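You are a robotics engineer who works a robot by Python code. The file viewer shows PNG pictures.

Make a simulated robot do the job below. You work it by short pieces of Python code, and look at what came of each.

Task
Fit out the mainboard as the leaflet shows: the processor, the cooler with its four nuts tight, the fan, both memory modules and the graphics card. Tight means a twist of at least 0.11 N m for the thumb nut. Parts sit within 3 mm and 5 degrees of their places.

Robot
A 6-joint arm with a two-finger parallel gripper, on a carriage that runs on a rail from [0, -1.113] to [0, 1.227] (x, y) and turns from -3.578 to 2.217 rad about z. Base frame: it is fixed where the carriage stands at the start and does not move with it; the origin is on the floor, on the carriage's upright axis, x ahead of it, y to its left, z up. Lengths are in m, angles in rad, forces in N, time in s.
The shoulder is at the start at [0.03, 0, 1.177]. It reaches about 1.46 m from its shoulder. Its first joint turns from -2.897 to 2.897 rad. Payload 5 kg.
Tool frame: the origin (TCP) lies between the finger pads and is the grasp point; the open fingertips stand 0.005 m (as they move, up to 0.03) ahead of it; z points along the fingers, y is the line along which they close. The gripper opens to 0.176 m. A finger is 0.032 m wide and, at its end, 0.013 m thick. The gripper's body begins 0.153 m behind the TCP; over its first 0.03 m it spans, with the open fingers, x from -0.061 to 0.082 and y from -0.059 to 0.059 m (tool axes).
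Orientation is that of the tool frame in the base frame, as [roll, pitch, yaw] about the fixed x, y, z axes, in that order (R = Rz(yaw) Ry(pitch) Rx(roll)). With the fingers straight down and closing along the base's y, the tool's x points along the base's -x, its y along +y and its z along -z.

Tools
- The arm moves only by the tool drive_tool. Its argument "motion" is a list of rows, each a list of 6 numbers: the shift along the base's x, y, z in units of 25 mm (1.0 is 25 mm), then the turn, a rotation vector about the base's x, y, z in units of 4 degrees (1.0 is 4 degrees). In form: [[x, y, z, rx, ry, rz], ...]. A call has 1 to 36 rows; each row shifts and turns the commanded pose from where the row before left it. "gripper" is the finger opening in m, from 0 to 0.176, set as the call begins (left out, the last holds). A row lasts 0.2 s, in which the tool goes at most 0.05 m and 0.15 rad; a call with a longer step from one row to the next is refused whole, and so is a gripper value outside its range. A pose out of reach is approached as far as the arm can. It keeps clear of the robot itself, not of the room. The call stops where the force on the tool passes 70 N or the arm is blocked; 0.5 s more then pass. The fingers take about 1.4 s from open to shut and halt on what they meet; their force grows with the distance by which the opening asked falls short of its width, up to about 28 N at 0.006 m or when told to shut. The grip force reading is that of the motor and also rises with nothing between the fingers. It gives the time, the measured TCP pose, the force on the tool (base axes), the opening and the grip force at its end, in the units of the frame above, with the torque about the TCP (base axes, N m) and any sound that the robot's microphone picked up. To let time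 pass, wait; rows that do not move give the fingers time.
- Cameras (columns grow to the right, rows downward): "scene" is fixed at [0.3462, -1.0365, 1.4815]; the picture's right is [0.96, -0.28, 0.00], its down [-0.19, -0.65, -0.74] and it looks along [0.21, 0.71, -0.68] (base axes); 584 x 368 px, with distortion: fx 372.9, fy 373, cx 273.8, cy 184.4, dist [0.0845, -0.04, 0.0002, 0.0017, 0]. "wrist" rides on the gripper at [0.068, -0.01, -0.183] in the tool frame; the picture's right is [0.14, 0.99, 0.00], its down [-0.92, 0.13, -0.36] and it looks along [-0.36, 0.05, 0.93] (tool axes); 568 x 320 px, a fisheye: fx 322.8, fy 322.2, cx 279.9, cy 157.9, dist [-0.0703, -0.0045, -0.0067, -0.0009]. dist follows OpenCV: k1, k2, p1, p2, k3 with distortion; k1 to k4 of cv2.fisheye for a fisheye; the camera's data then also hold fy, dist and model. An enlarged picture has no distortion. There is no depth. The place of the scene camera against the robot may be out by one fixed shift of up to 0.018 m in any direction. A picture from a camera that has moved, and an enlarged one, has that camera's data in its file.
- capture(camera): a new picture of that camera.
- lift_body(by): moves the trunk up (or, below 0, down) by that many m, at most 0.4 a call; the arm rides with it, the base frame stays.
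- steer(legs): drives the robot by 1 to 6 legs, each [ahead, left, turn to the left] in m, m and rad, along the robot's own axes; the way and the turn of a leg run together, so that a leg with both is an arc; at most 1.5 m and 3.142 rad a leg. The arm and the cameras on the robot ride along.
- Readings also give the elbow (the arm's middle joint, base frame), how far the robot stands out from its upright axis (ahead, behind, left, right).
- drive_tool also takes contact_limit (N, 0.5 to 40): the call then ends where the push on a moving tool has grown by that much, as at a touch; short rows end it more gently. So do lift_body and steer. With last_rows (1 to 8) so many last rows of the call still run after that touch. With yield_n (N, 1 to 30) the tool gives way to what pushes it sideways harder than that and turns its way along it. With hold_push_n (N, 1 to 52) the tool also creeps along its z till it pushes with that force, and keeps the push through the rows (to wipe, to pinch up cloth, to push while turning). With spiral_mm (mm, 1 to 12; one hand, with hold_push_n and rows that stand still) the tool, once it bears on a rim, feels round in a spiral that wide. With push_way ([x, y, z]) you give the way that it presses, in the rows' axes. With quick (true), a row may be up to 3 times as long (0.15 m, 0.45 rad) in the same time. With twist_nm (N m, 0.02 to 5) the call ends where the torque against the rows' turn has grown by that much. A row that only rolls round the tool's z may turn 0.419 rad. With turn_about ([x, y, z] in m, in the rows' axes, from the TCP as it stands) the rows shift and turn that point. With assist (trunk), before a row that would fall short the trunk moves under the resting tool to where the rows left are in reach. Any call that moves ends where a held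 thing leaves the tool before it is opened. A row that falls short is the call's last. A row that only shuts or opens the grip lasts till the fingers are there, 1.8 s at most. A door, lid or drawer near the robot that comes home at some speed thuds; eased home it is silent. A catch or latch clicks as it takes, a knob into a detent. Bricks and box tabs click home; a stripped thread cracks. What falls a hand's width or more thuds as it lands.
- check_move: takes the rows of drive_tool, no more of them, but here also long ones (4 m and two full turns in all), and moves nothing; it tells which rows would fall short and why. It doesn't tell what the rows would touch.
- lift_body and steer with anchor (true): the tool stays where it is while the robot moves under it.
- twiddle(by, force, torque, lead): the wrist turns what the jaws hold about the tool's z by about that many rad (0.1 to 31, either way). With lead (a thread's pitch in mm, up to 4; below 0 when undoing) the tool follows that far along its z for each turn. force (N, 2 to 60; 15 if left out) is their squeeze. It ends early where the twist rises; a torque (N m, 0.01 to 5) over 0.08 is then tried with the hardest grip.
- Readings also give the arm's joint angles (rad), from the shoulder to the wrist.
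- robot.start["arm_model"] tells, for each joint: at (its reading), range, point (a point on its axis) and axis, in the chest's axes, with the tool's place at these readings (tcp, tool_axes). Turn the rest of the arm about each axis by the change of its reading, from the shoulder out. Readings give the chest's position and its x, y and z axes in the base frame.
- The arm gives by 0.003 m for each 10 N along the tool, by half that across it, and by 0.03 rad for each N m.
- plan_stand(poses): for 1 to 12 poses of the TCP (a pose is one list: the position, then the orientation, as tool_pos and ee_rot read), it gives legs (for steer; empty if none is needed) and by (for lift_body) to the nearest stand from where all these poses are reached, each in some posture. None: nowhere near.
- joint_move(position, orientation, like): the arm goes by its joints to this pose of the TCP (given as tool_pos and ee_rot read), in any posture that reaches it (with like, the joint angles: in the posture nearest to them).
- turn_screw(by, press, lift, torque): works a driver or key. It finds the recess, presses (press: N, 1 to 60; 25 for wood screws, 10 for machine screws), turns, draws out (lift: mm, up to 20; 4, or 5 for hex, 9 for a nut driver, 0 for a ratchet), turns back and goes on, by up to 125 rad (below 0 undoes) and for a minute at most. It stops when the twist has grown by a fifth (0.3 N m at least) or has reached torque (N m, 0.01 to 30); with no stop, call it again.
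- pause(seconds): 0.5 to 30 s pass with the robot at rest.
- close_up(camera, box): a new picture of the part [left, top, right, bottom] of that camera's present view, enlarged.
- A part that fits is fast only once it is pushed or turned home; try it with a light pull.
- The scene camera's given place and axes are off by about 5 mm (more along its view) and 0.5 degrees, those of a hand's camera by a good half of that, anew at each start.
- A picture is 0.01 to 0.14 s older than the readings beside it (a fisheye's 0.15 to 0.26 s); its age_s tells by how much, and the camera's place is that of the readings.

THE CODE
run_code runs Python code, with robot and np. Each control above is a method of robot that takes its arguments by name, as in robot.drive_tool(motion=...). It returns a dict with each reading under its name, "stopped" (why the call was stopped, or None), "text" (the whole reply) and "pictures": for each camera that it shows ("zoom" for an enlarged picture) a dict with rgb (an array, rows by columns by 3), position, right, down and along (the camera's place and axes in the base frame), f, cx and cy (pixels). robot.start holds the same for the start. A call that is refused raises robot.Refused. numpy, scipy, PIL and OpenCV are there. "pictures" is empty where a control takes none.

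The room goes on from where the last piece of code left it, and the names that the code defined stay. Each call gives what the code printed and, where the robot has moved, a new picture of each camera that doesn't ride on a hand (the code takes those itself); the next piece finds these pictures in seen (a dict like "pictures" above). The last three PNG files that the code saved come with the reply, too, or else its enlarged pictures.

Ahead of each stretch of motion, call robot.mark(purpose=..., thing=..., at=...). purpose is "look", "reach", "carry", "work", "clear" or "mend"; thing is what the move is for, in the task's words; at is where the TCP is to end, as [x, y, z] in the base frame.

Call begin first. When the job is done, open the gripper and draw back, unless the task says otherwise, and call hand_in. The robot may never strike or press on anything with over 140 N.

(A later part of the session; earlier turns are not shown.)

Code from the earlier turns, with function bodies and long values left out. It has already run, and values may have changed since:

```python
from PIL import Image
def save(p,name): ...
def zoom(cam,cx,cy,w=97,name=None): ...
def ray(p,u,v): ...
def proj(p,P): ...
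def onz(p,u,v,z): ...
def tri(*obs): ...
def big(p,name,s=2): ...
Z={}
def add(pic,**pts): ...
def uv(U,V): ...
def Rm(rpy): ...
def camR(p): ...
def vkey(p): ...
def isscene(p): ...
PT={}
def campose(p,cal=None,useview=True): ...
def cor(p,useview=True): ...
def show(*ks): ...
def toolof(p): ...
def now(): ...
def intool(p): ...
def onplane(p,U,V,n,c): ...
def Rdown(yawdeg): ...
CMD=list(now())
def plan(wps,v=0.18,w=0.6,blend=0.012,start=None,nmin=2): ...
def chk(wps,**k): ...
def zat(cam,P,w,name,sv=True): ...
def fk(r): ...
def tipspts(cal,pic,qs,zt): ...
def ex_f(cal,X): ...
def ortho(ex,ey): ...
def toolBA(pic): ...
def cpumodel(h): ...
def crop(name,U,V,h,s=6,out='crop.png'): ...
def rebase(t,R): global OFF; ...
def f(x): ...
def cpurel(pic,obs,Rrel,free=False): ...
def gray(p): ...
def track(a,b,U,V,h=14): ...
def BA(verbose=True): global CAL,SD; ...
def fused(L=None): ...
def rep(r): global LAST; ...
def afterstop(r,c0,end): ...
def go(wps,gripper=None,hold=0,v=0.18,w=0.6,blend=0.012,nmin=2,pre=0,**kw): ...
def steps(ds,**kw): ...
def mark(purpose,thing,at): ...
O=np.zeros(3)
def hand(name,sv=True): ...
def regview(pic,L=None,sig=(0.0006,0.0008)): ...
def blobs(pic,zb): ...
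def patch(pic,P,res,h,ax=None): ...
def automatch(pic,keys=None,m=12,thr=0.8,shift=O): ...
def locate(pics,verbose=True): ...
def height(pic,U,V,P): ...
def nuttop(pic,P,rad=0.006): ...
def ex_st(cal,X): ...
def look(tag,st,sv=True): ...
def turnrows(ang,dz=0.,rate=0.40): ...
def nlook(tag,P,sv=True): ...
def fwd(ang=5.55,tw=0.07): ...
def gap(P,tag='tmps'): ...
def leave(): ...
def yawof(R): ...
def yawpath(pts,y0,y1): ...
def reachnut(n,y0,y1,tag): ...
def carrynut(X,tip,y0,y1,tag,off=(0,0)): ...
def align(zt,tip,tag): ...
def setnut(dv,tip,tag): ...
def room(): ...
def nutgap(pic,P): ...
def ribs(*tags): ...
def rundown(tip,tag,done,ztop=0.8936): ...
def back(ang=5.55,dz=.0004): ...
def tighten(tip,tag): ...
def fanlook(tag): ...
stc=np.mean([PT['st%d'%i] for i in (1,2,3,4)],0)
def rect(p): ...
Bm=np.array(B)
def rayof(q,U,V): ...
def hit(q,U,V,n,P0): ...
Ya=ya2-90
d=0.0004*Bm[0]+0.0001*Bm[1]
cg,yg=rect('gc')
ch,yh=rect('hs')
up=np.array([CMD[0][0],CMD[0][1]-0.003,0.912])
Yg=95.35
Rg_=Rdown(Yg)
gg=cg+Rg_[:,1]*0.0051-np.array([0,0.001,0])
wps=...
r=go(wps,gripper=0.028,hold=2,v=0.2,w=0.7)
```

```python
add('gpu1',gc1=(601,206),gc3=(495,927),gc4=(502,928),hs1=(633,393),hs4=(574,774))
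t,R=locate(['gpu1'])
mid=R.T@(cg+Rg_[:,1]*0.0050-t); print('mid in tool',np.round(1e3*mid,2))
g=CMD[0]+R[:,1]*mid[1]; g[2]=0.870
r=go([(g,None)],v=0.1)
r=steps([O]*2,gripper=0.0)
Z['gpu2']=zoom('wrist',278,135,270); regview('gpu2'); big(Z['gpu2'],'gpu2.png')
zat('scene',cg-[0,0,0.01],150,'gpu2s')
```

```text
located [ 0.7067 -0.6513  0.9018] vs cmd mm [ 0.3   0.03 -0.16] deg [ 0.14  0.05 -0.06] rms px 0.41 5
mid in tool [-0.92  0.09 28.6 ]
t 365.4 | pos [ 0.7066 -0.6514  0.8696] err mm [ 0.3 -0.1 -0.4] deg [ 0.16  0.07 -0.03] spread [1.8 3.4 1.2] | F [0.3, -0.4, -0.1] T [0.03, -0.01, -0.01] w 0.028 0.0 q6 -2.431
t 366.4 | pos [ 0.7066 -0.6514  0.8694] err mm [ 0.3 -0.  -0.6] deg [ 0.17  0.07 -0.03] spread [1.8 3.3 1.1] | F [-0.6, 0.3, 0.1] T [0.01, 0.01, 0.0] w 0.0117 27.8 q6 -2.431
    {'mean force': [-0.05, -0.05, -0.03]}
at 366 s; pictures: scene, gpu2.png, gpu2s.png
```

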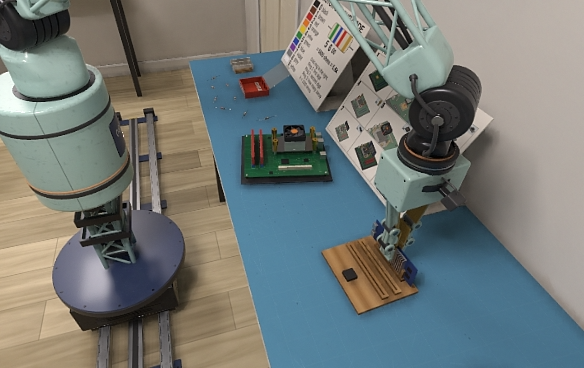

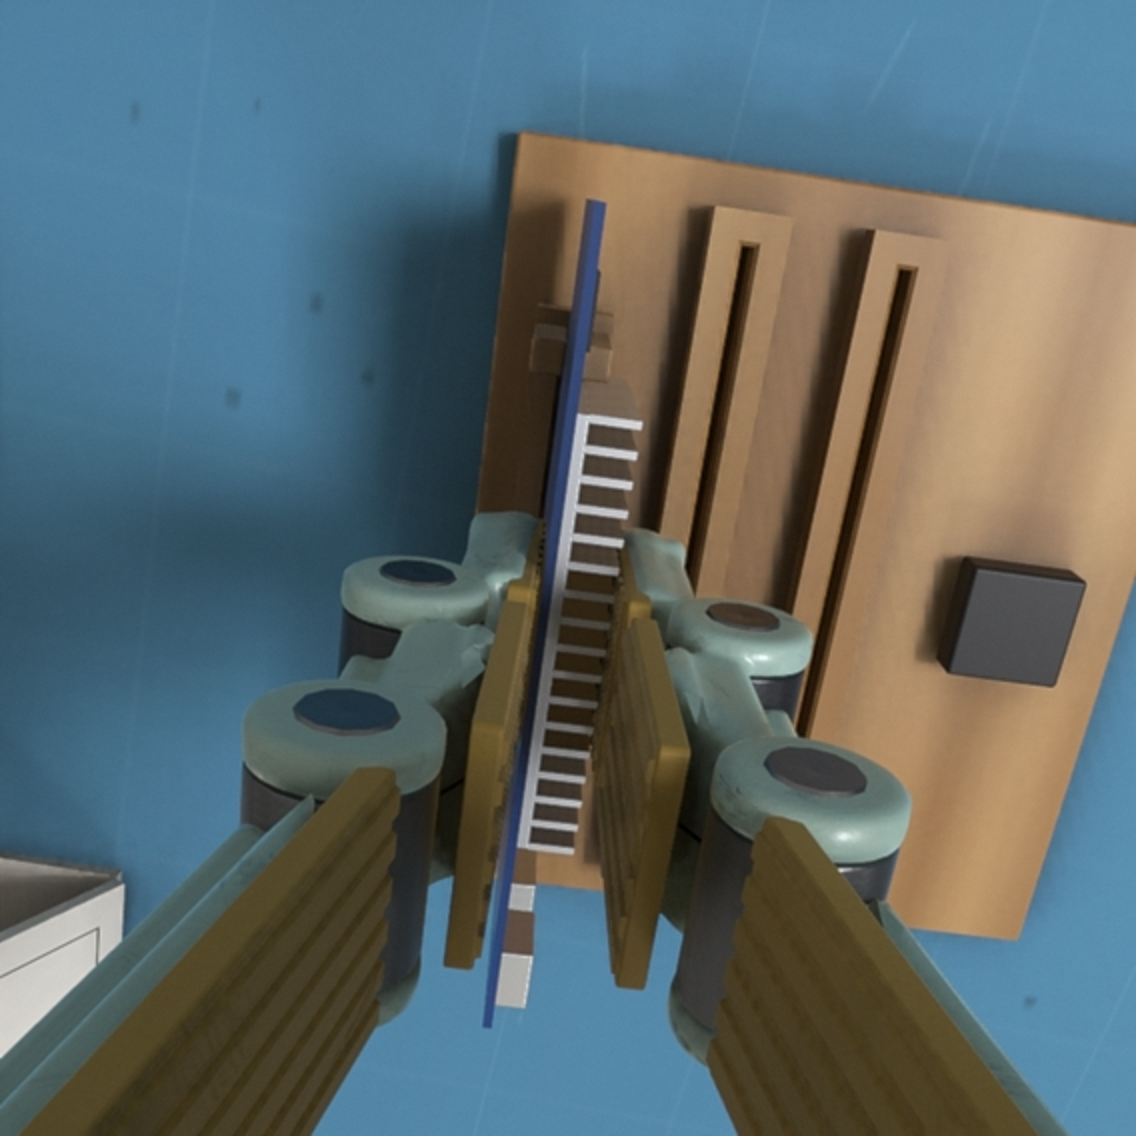

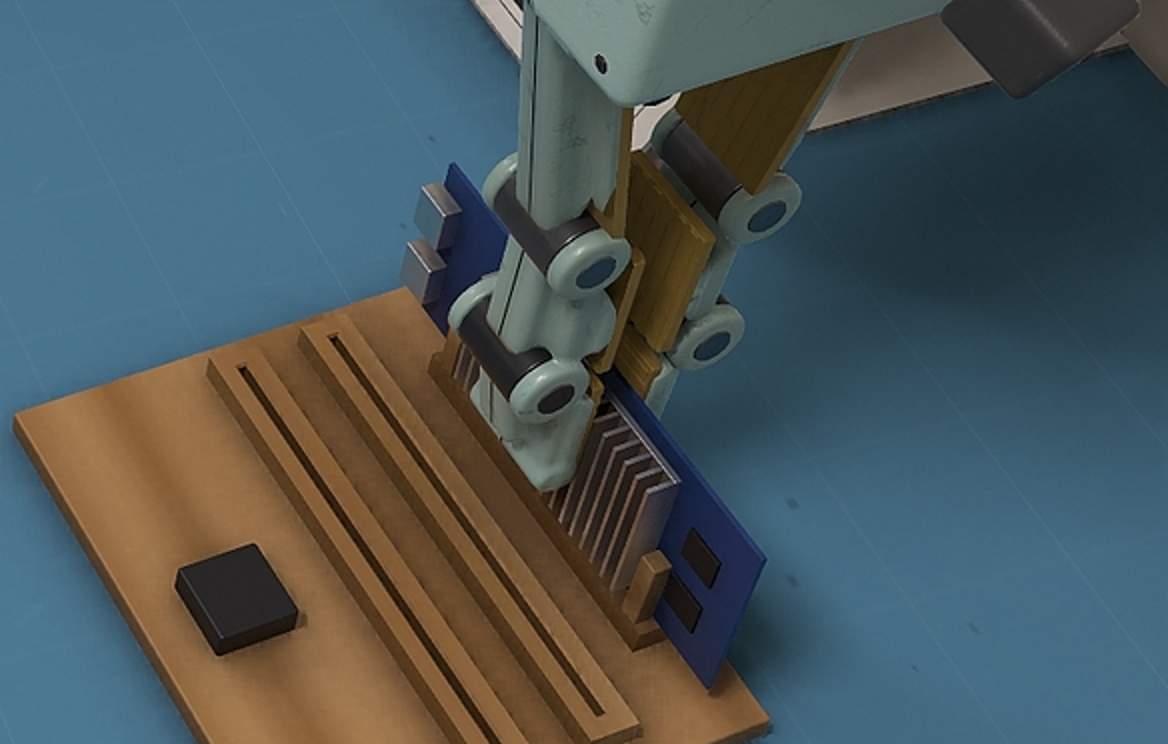

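```python
gs=np.mean([PT['g%d'%i] for i in (1,2,3,4)],0); e=PT['g3']-PT['g4']+PT['g2']-PT['g1']; ys_=np.degrees(np.arctan2(e[1],e[0])); print(gs,ys_)
sc=cor(robot.capture(camera='scene')['pictures']['scene']); print('leaflet foot',onz(sc,399,220,0.801),onz(sc,325,129,0.801))
h=gs+0.005*Bm[1]-0.001*Bm[0]-np.array([0,0.0008,0])
mark('carry','graphics card',[h[0],h[1],0.885])
p0=CMD[0].copy()
r=go([(p0+[0,0,0.04],None)],v=0.07)
Z['gpu3']=zoom('wrist',278,135,270); big(Z['gpu3'],'gpu3.png')
if not r['stopped']:
    wps=[(p0+[-0.002,0.004,0.06],None)]+yawpath([[h[0],h[1]-0.03,0.94]],Yg,ys_)+[(np.array([h[0],h[1],0.92]),None),(np.array([h[0],h[1],0.899]),None)]
    wps[1]=(np.r_[wps[1][0][:2],0.945],wps[1][1])
    print([(np.round(w[0],3),None if w[1] is None else round(yawof(w[1]),1)) for w in wps])
    r=go(wps,hold=3)
    Z['gpu4']=zoom('wrist',280,150,320); regview('gpu4'); big(Z['gpu4'],'gpu4.png'); automatch('gpu4')
    Z['gpu4b']=zoom('wrist',278,135,270)
    zat('scene',gs+[0,0,0.03],75,'gpu4s')
```

```text
[ 0.6073 -0.3095  0.8301] -12.862049778010798
leaflet foot [ 0.7994 -0.5407  0.801 ] [ 0.7712 -0.1249  0.801 ]
t 368.0 | pos [ 0.7067 -0.6507  0.9087] err mm [ 0.4  0.6 -1.3] deg [ 0.15  0.04 -0.09] spread [2.2 1.1 1.1] | F [0.4, -0.6, -1.8] T [-0.05, -0.01, 0.0] w 0.0117 28.0 q6 -2.431
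[(array([ 0.704, -0.647,  0.93 ]), None), (array([ 0.657, -0.493,  0.945]), np.float64(41.2)), (array([ 0.607, -0.335,  0.94 ]), np.float64(-12.9)), (array([ 0.607, -0.305,  0.92 ]), None), (array([ 0.607, -0.305,  0.899]), None)]
t 372.8 | pos [ 0.6072 -0.3048  0.8992] err mm [-0.3  0.4  0.2] deg [0.45 0.14 0.19] spread [0.7 1.  0.7] | F [0.4, -1.1, -1.4] T [0.04, -0.03, 0.03] w 0.0117 27.7 q6 -0.279
    {'mean force': [0.16, 0.12, -1.14]}
gpu4 matched 10 of 10 median shift mm [-0.5535  0.0619  0.    ]
at 373 s; pictures: scene, gpu3.png, gpu4.png, gpu4s.png
```

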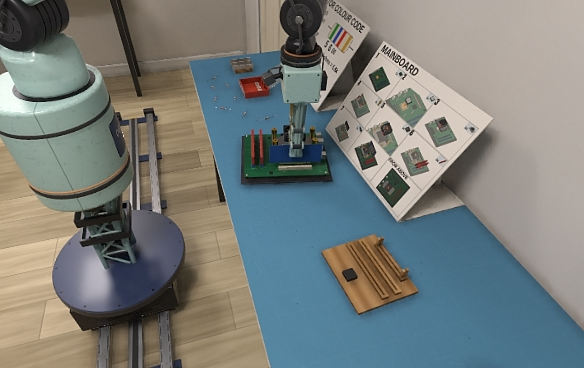

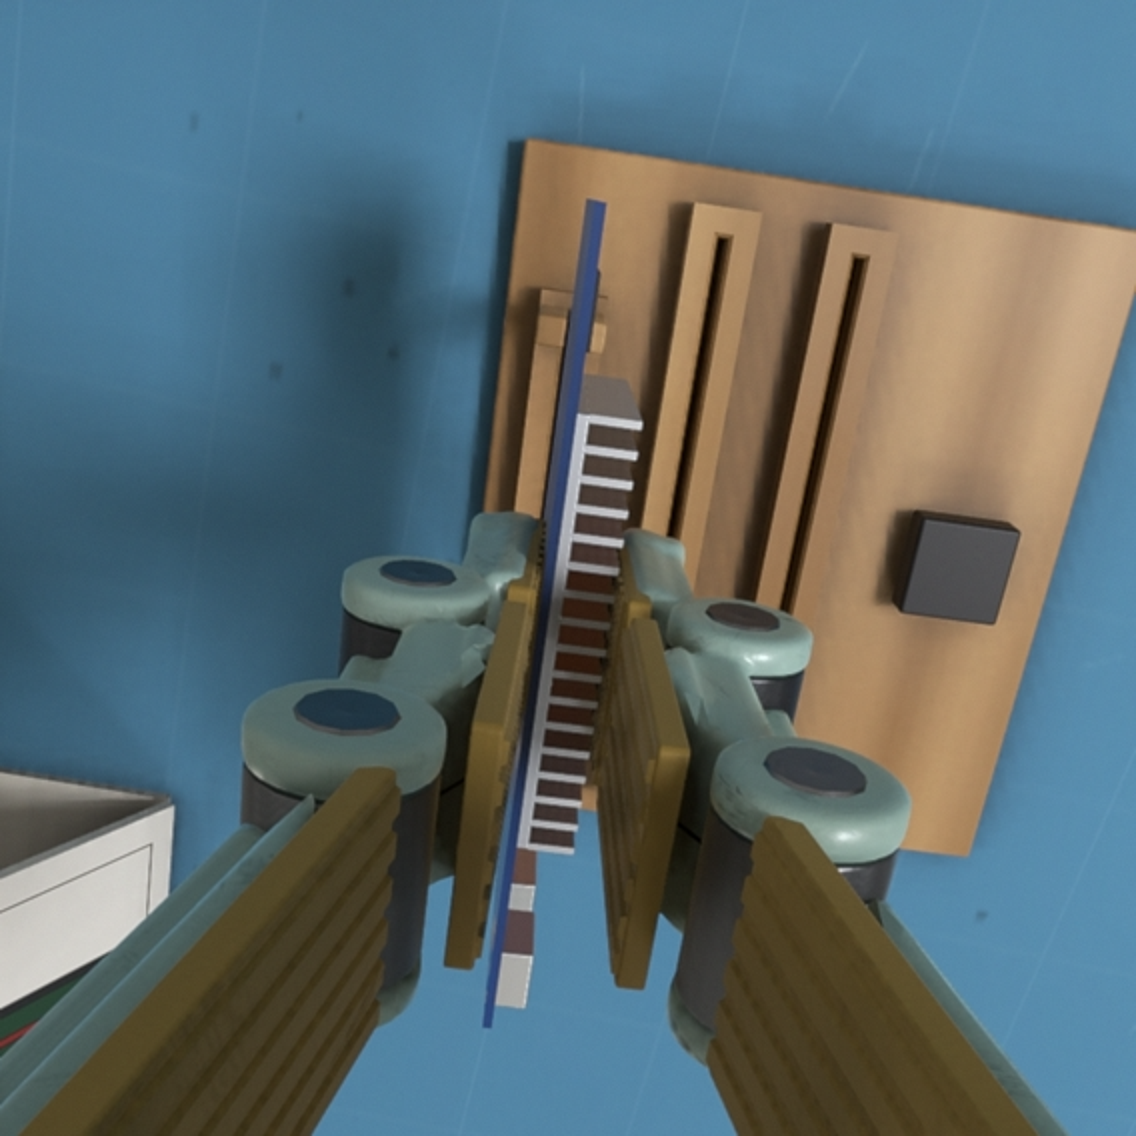

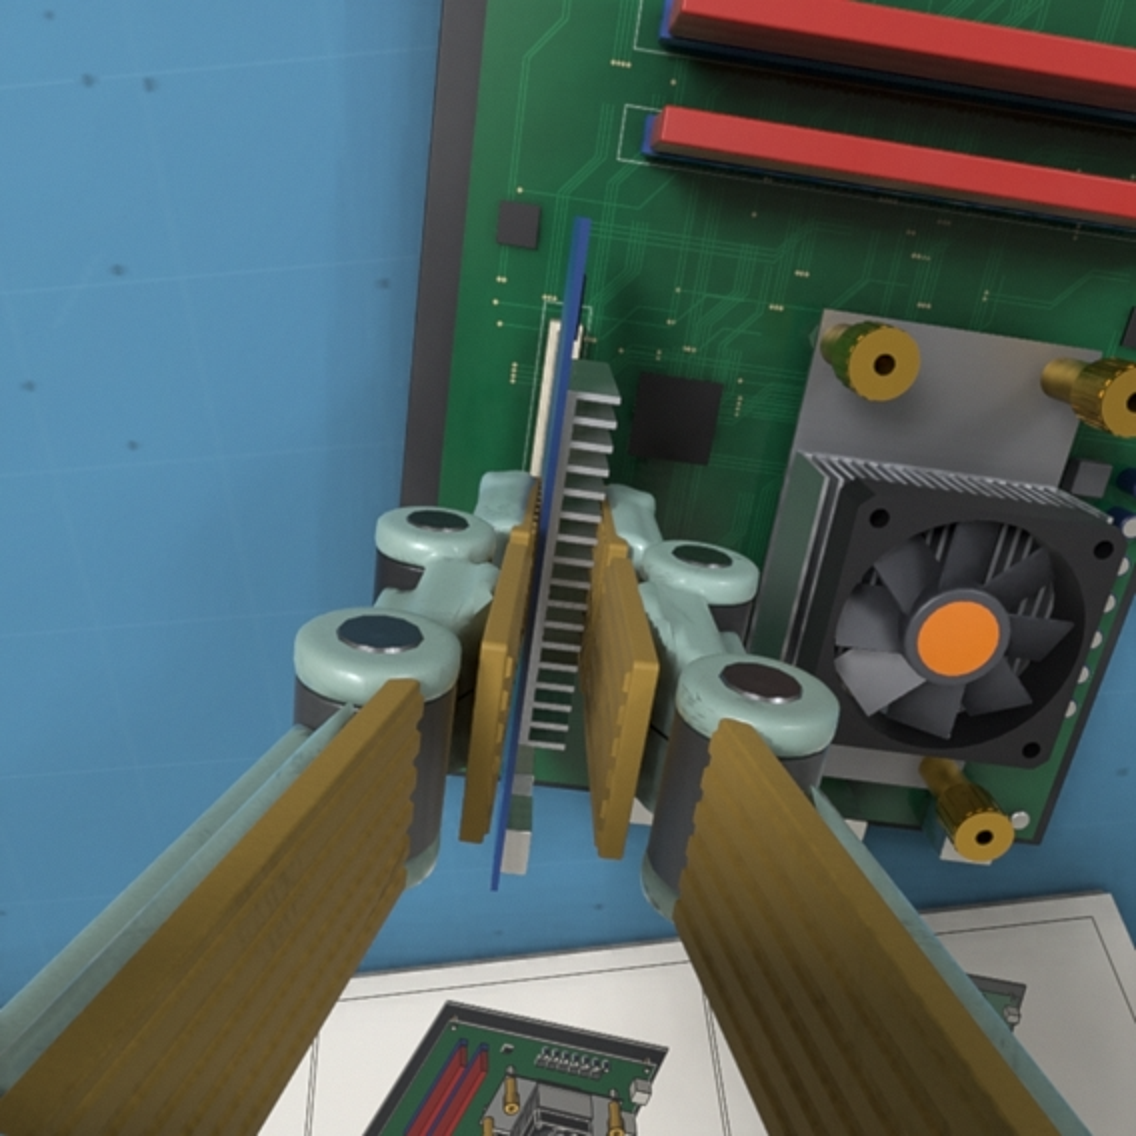

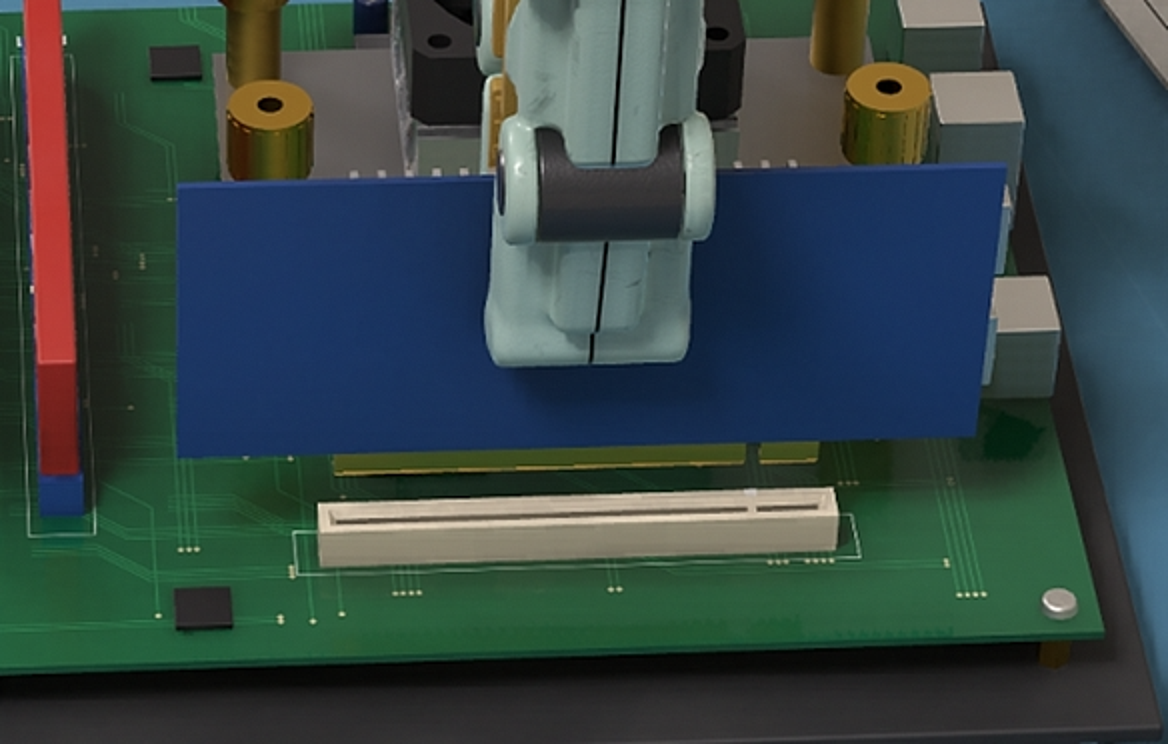

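```python
t,R=locate(['gpu4'])
q=cor('gpu4s')
P0=t+R@[0,-0.00585,0]
for nm,(U,V) in dict(tl=(177,188),tr=(1006,169),bl=(179,457),br=(975,436),tab_l=(334,475),notch_l=(744,464),notch_r=(760,464),tab_r=(818,462)).items():
    P=hit(q,U,V,R[:,1],P0); print(nm,np.round(1e3*Bm@(P-gs),2),'tool',np.round(1e3*R.T@(P-t),2))
for nm,(U,V) in dict(in_l=(336,521),key=(753,510),in_r=(821,508)).items():
    P=hit(q,U,V,Bm[1],gs); print(nm,np.round(1e3*Bm@(P-gs),2))
qq=intool('gpu2')
for nm,(U,V) in dict(f=(606,202),nl=(483,1027),nr=(491,1028),h1=(643,422),h4=(573,854)).items():
    print(nm,np.round(1e3*hit(qq,U,V,[0,0,1],[0,0,-0.0038 if nm[0]!='h' else 0.002]),2))
for x in (-0.043,0.043): print('tab',np.round(1e3*Bm@(t+R@[x,-0.00505,0.06]-gs),2))
u,v=proj(cor(robot.capture(camera='wrist')['pictures']['wrist']),(PT['g1']+PT['g4'])/2)[0]; Z['gpu4z']=zoom('wrist',u,v-5,80); big(Z['gpu4z'],'gpu4z.png')
zat('scene',gs+[0,0,0.004],42,'gpu4y')
```

```text
located [ 0.6078 -0.3049  0.899 ] vs cmd mm [ 0.3   0.32 -0.02] deg [0.45 0.13 0.19] rms px 0.06 10
tl [-70.33  -1.48  73.88] tool [69.77 -5.85 -4.75]
tr [69.35 -1.09 72.36] tool [-69.92  -5.85  -3.79]
bl [-70.33  -1.06  15.46] tool [69.54 -5.85 53.67]
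br [69.24 -0.67 14.16] tool [-70.04  -5.85  54.42]
tab_l [-43.23  -0.95  10.19] tool [42.42 -5.85 58.83]
notch_l [28.85 -0.75  9.55] tool [-29.67  -5.85  59.19]
notch_r [31.68 -0.74  9.42] tool [-32.5   -5.85  59.3 ]
tab_r [41.91 -0.71  9.43] tool [-42.73  -5.85  59.25]
in_l [-42.68   0.    -1.11]
key [31.21 -0.   -1.68]
in_r [43.3  -0.   -1.73]
f [69.72 -4.05 -3.8 ]
nl [-70.44  -5.61  -3.8 ]
nr [-70.46  -4.16  -3.8 ]
h1 [39.61  6.26  2.  ]
h4 [-36.27   6.01   2.  ]
tab [42.18  0.09  8.69]
tab [-43.82  -0.14   9.03]
at 373 s; pictures: gpu4z.png, gpu4y.png
```

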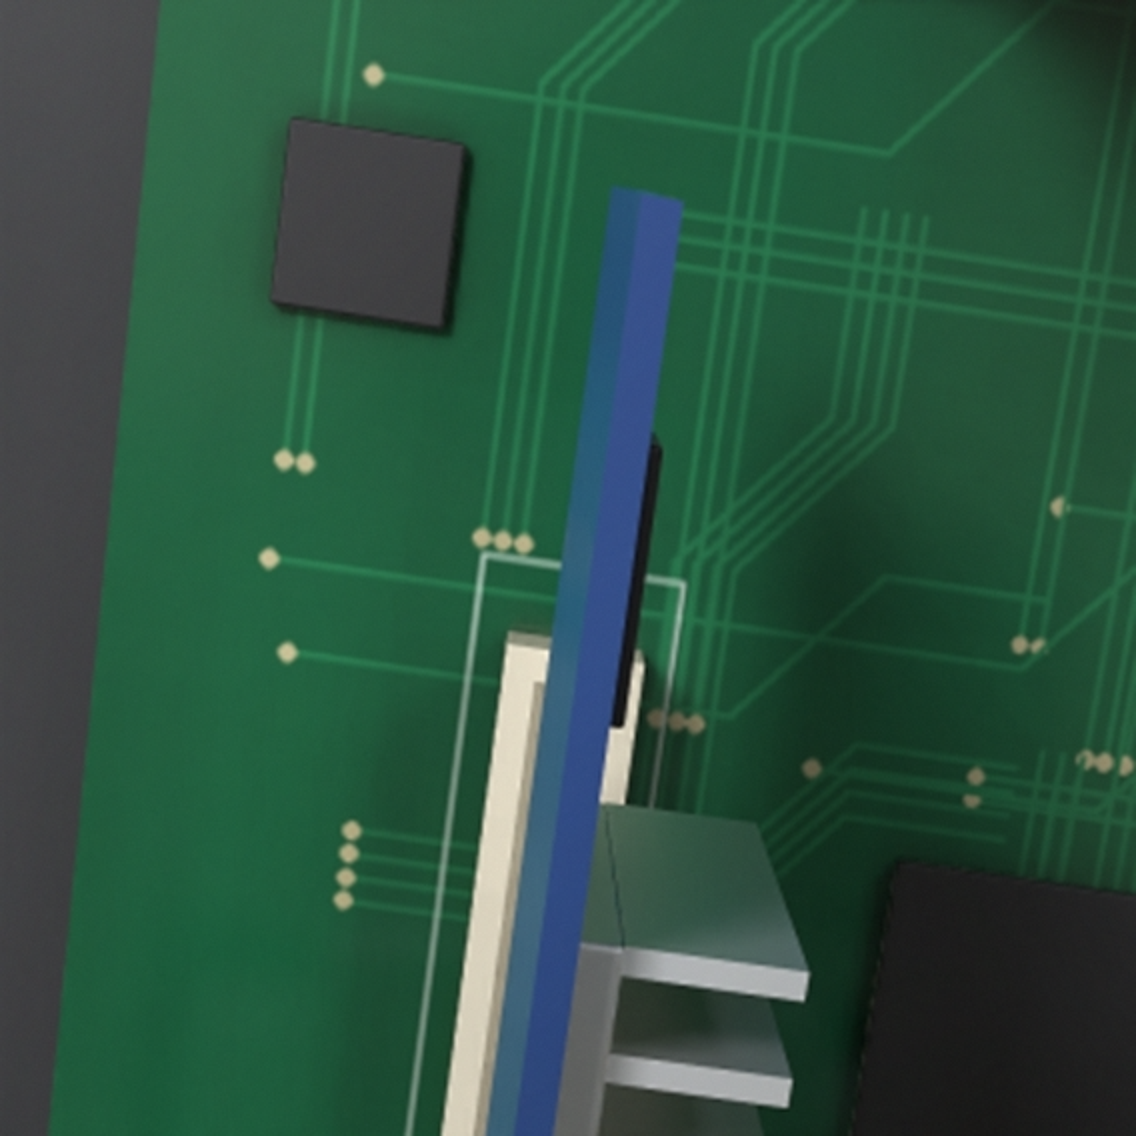

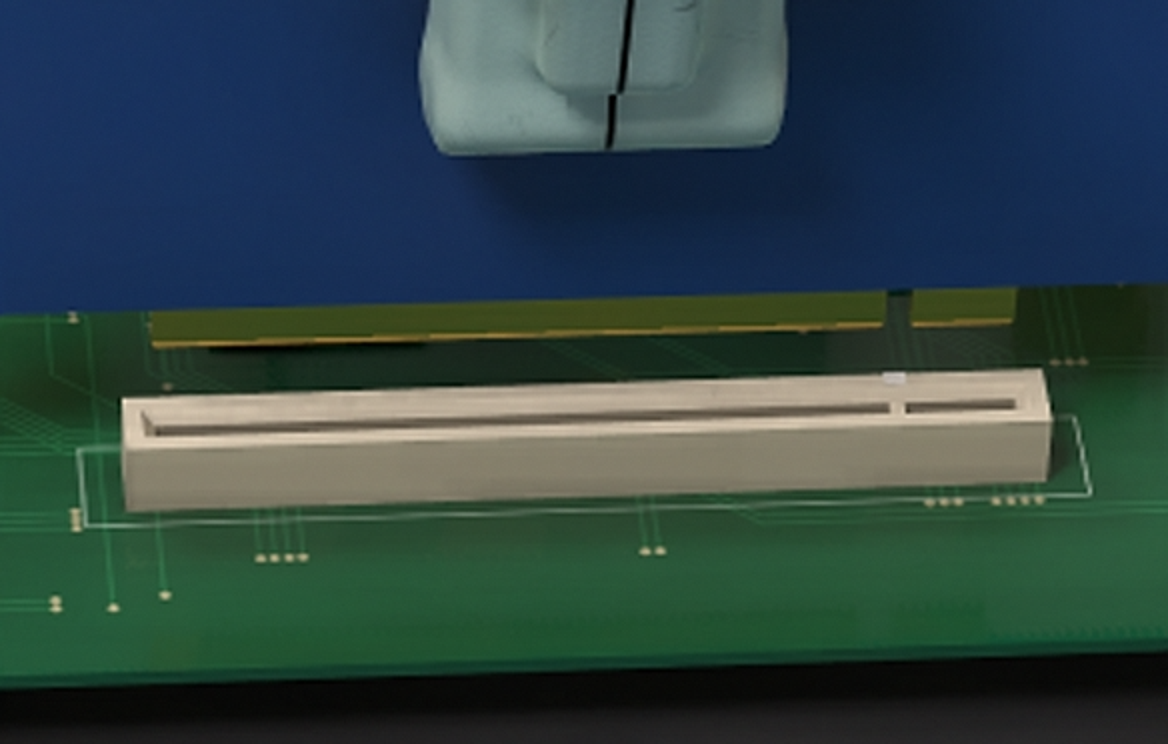

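```python
w=np.radians(-0.35*Bm[0]-0.3*Bm[1]+np.array([0,0,-0.15])); tab=R@[0,-0.005,0.06]
d=0.00085*Bm[0]-np.cross(w,tab)
r=steps([np.r_[d+[0,0,-0.004],w],[0,0,-0.0025],[0,0,-0.0015]]+[[0,0,-0.0008]*1]*14,contact_limit=6)
Z['gpu5']=zoom('wrist',280,150,320); regview('gpu5'); big(Z['gpu5'],'gpu5.png')
zat('scene',gs+[0,0,0.03],75,'gpu5s')
print(CMD[0])
```

```text
t 376.2 | pos [ 0.6083 -0.3035  0.8838] err mm [0.2 1.5 4. ] deg [ 0.27  0.02 -0.06] spread [2.5 1.9 1. ] | F [-0.3, 1.5, -3.6] T [0.15, -0.04, 0.06] w 0.0117 27.6 q6 -0.253
    {'stopped': "stopped in row 15: the force on the tool changed by as much as was asked; the commanded pose now lies on the row's line, as far along as the tool got", 'heard': 'snap'}
[ 0.6081 -0.3049  0.8838]
at 376 s; pictures: scene, gpu5.png, gpu5s.png
```

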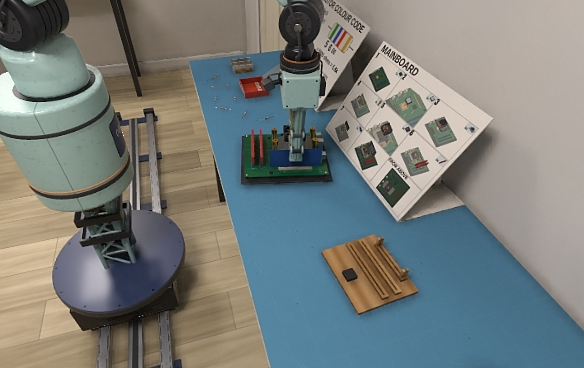

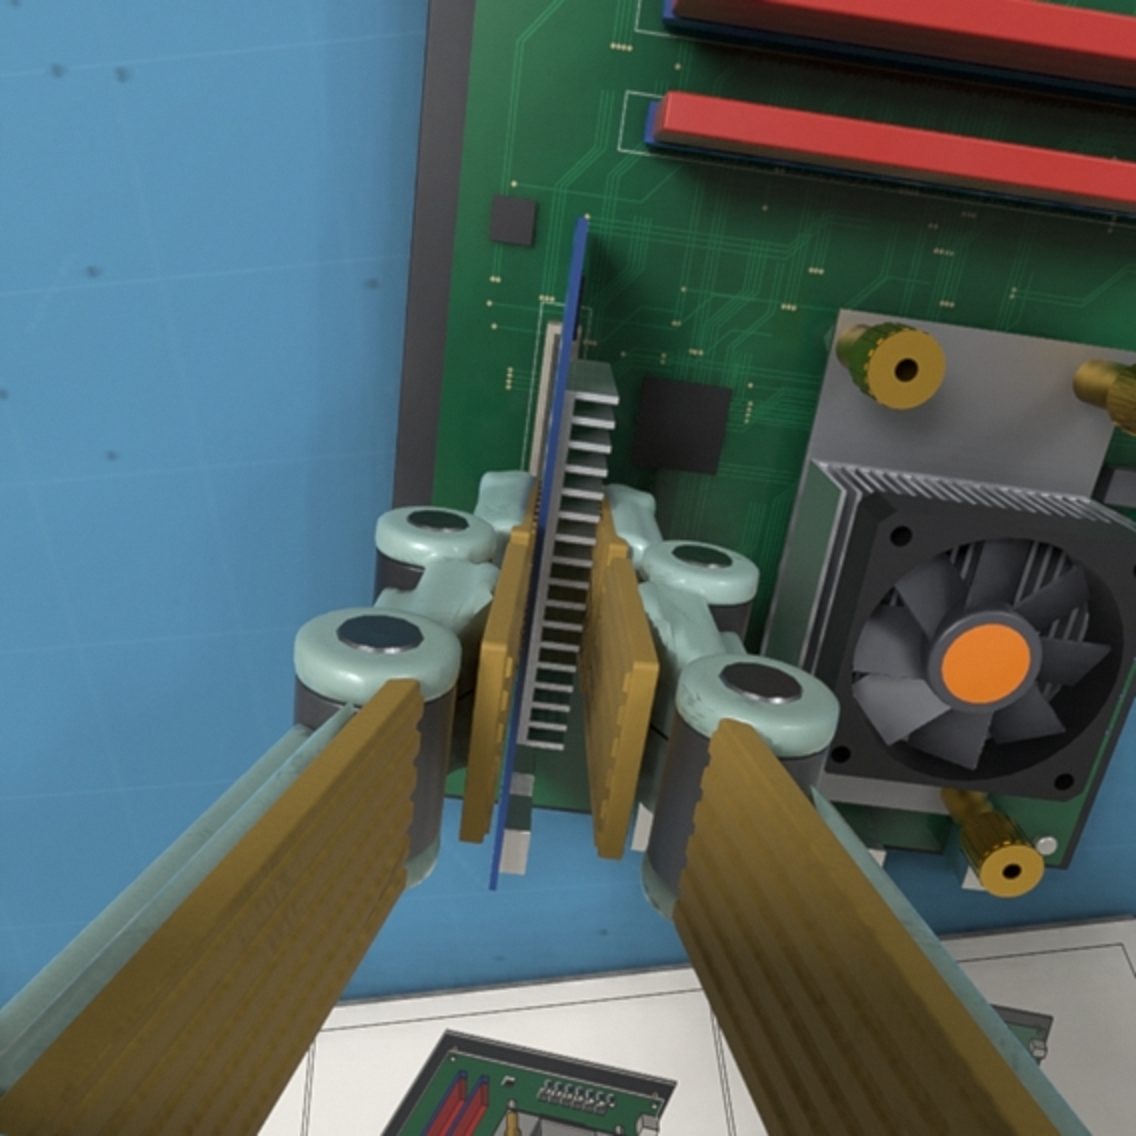

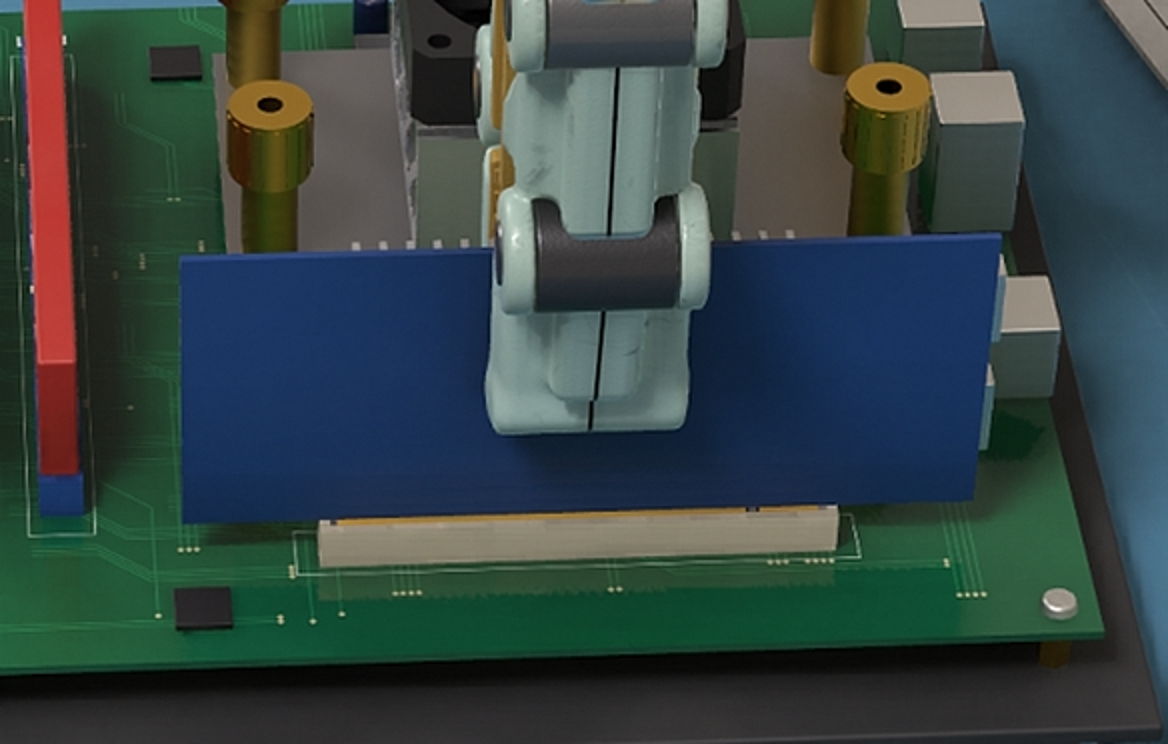

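```python
mark('work','graphics card',CMD[0])
r=steps([[0,0.0002,-0.0017]]*2+[O]*3)
r=steps([[0,0,0.002],[0,0,0.002]]+[O]*3)
zat('scene',gs+[0,0,0.03],75,'gpu6s')
```

```text
t 377.3 | pos [ 0.6081 -0.3034  0.8838] err mm [0.  1.2 3.4] deg [ 0.28  0.06 -0.1 ] spread [2.1 1.6 1. ] | F [-1.6, 0.3, 4.7] T [0.04, 0.03, 0.01] w 0.0117 27.3 q6 -0.251
    {'mean force': [-1.1, 0.54, 4.79]}
t 378.4 | pos [ 0.6079 -0.3033  0.8836] err mm [-0.2  1.3 -0.7] deg [ 0.28  0.06 -0.1 ] spread [2.1 1.4 1.4] | F [-0.8, 0.5, -3.3] T [0.02, -0.02, 0.02] w 0.0117 27.7 q6 -0.251
    {'mean force': [-0.08, -0.01, -3.15]}
at 378 s; pictures: scene, gpu6s.png
```

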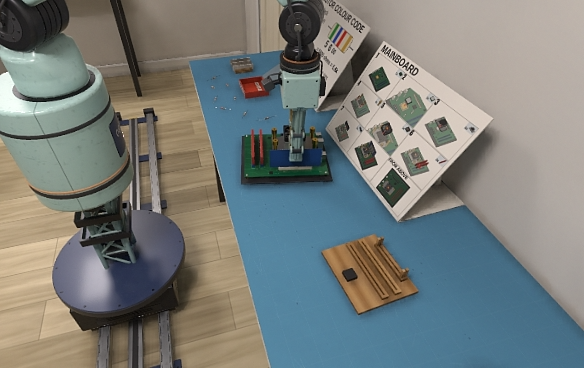

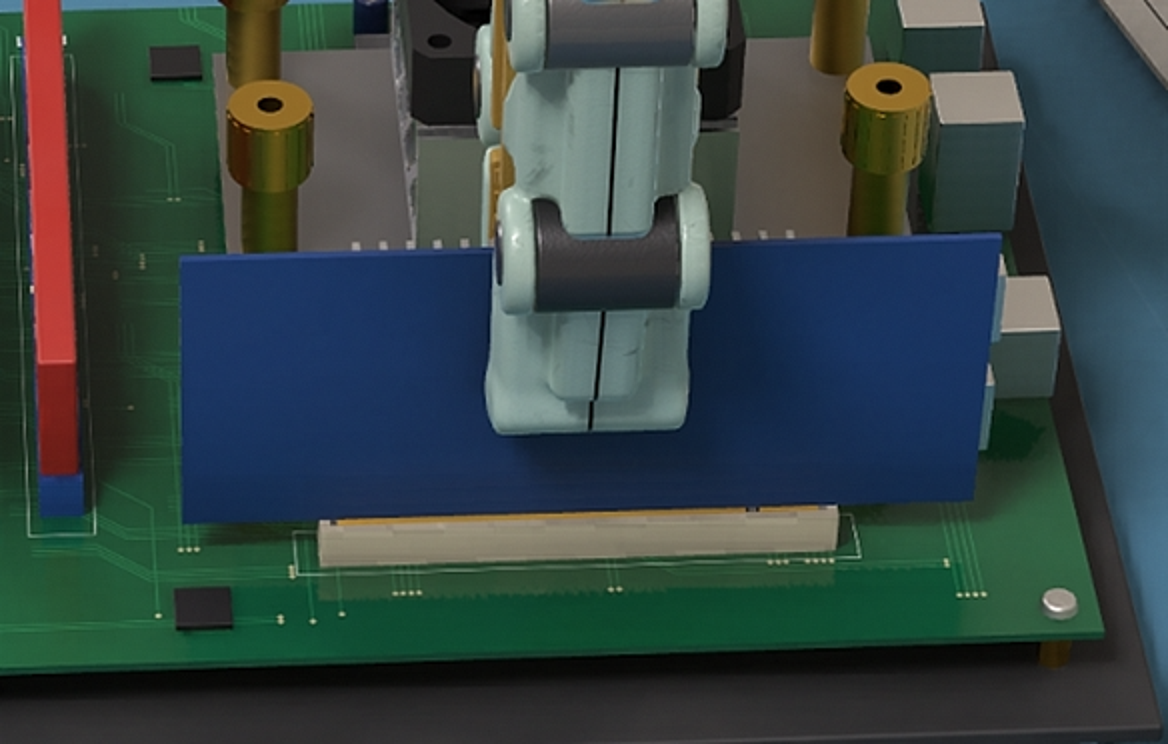

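```python
end=np.array([0.57,-0.30,1.04])
mark('clear','graphics card',end)
r=go([(CMD[0]+[0,0,0.06],None),(end,None)],gripper=0.032,pre=2,hold=2)
Z['fin1']=zoom('wrist',340,130,260); regview('fin1'); big(Z['fin1'],'fin1.png')
zat('scene',stc+[-0.02,-0.02,0.01],115,'fin1s')
a=np.asarray(robot.start['pictures']['scene']['rgb']).astype(np.uint8); b=np.asarray(robot.capture(camera='scene')['pictures']['scene']['rgb']).astype(np.uint8)
Image.fromarray(np.vstack([a,b])).resize((1168,1472),Image.BICUBIC).save('cmp.png')
```

```text
t 381.4 | pos [ 0.5708 -0.2999  1.041 ] err mm [0.8 0.1 1. ] deg [ 0.23 -0.05 -0.09] spread [0.2 1.3 1.2] | F [-0.3, 0.9, -0.2] T [-0.01, -0.01, 0.03] w 0.0318 0.0 q6 -0.276
    {'mean force': [-0.22, 0.47, 0.58]}
at 381 s; pictures: scene, fin1.png, fin1s.png, cmp.png
```

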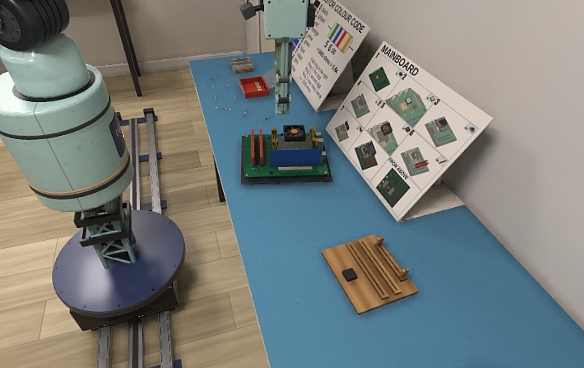

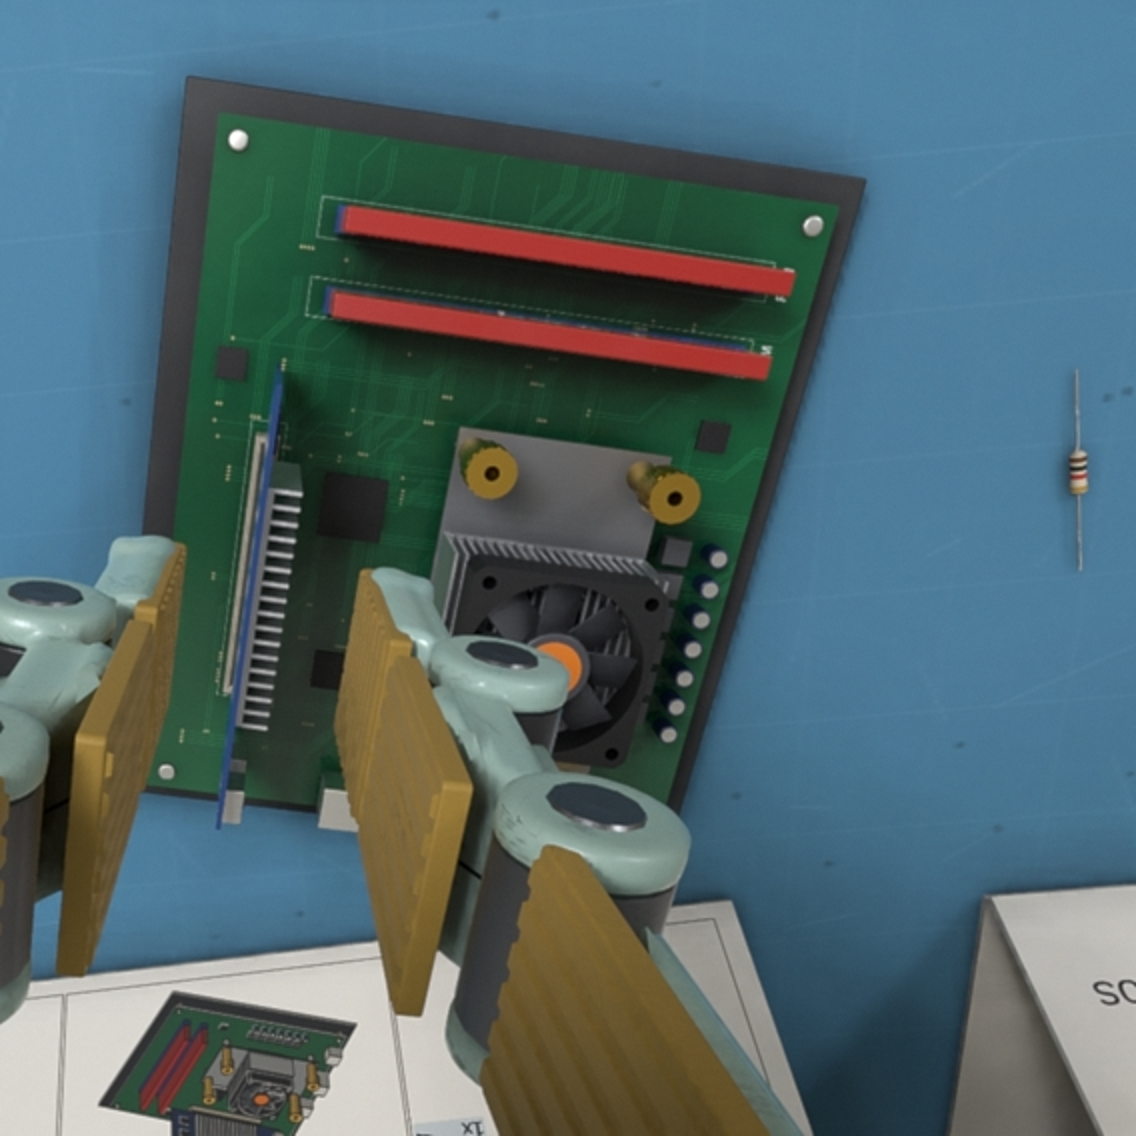

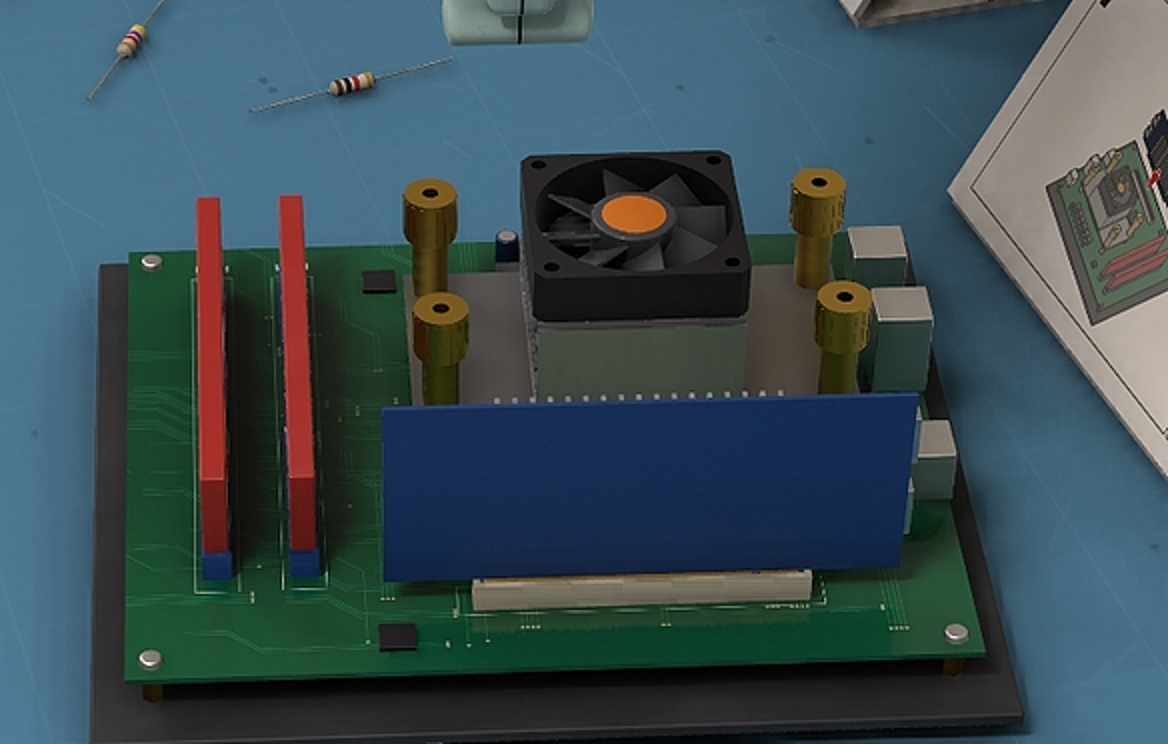

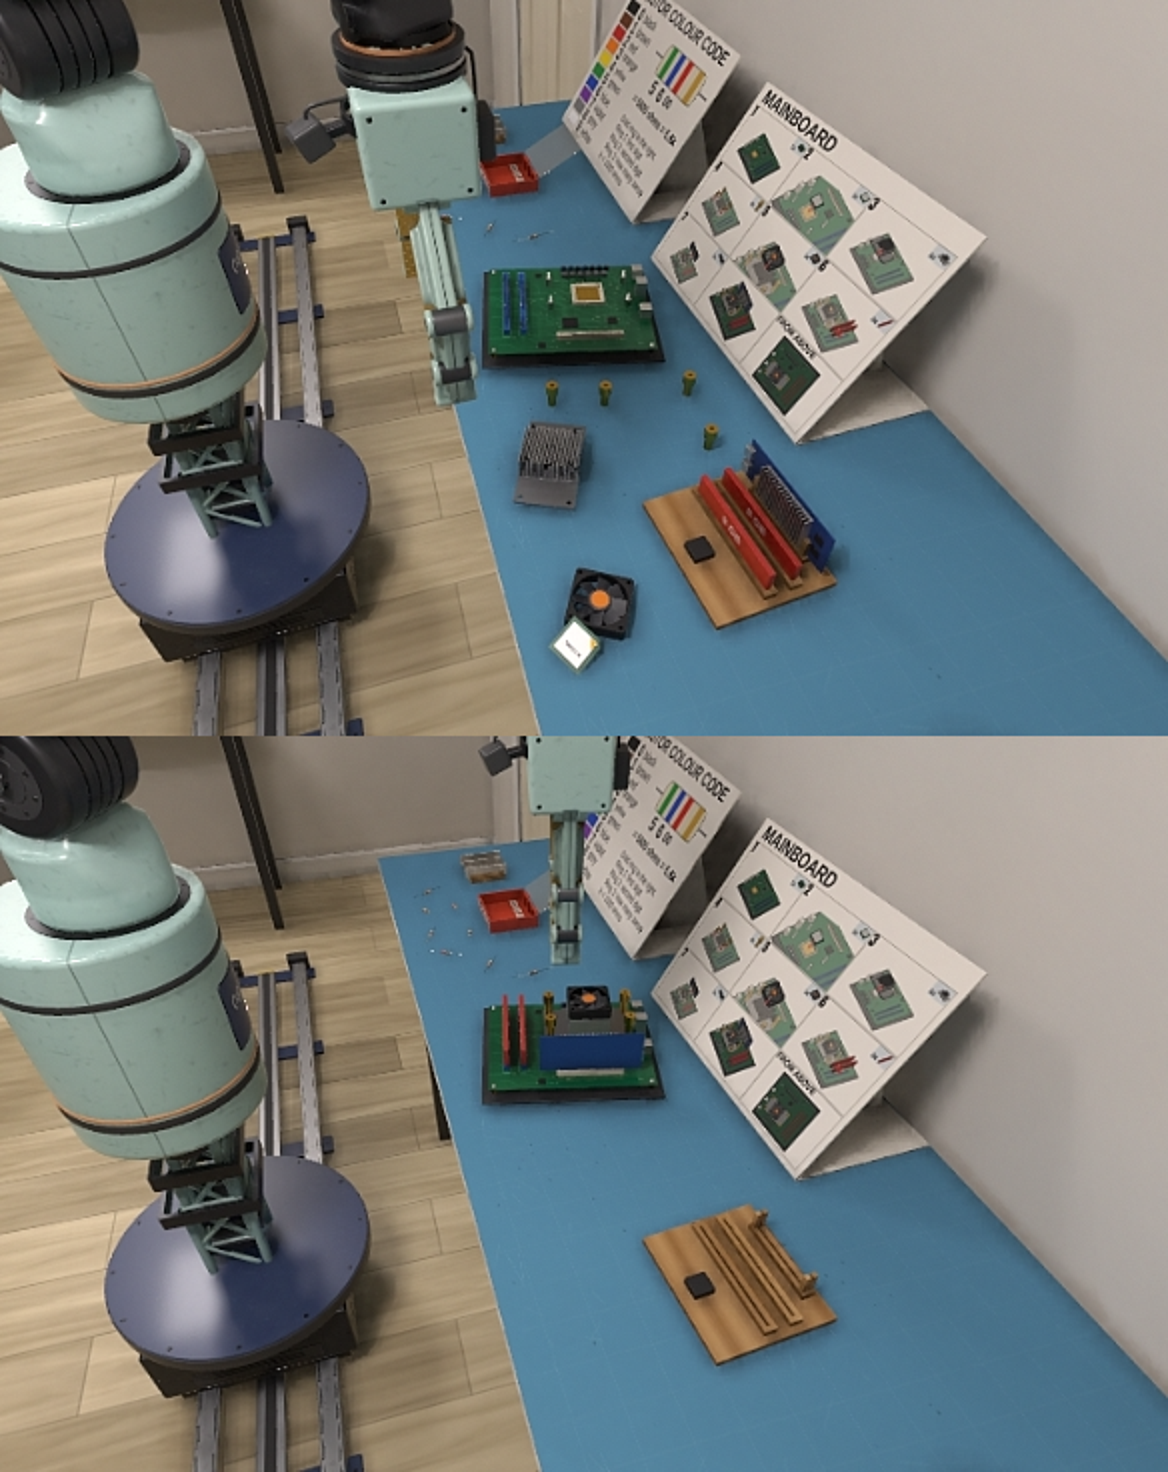

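Request:
hand_in()

```text
Handed in.
```

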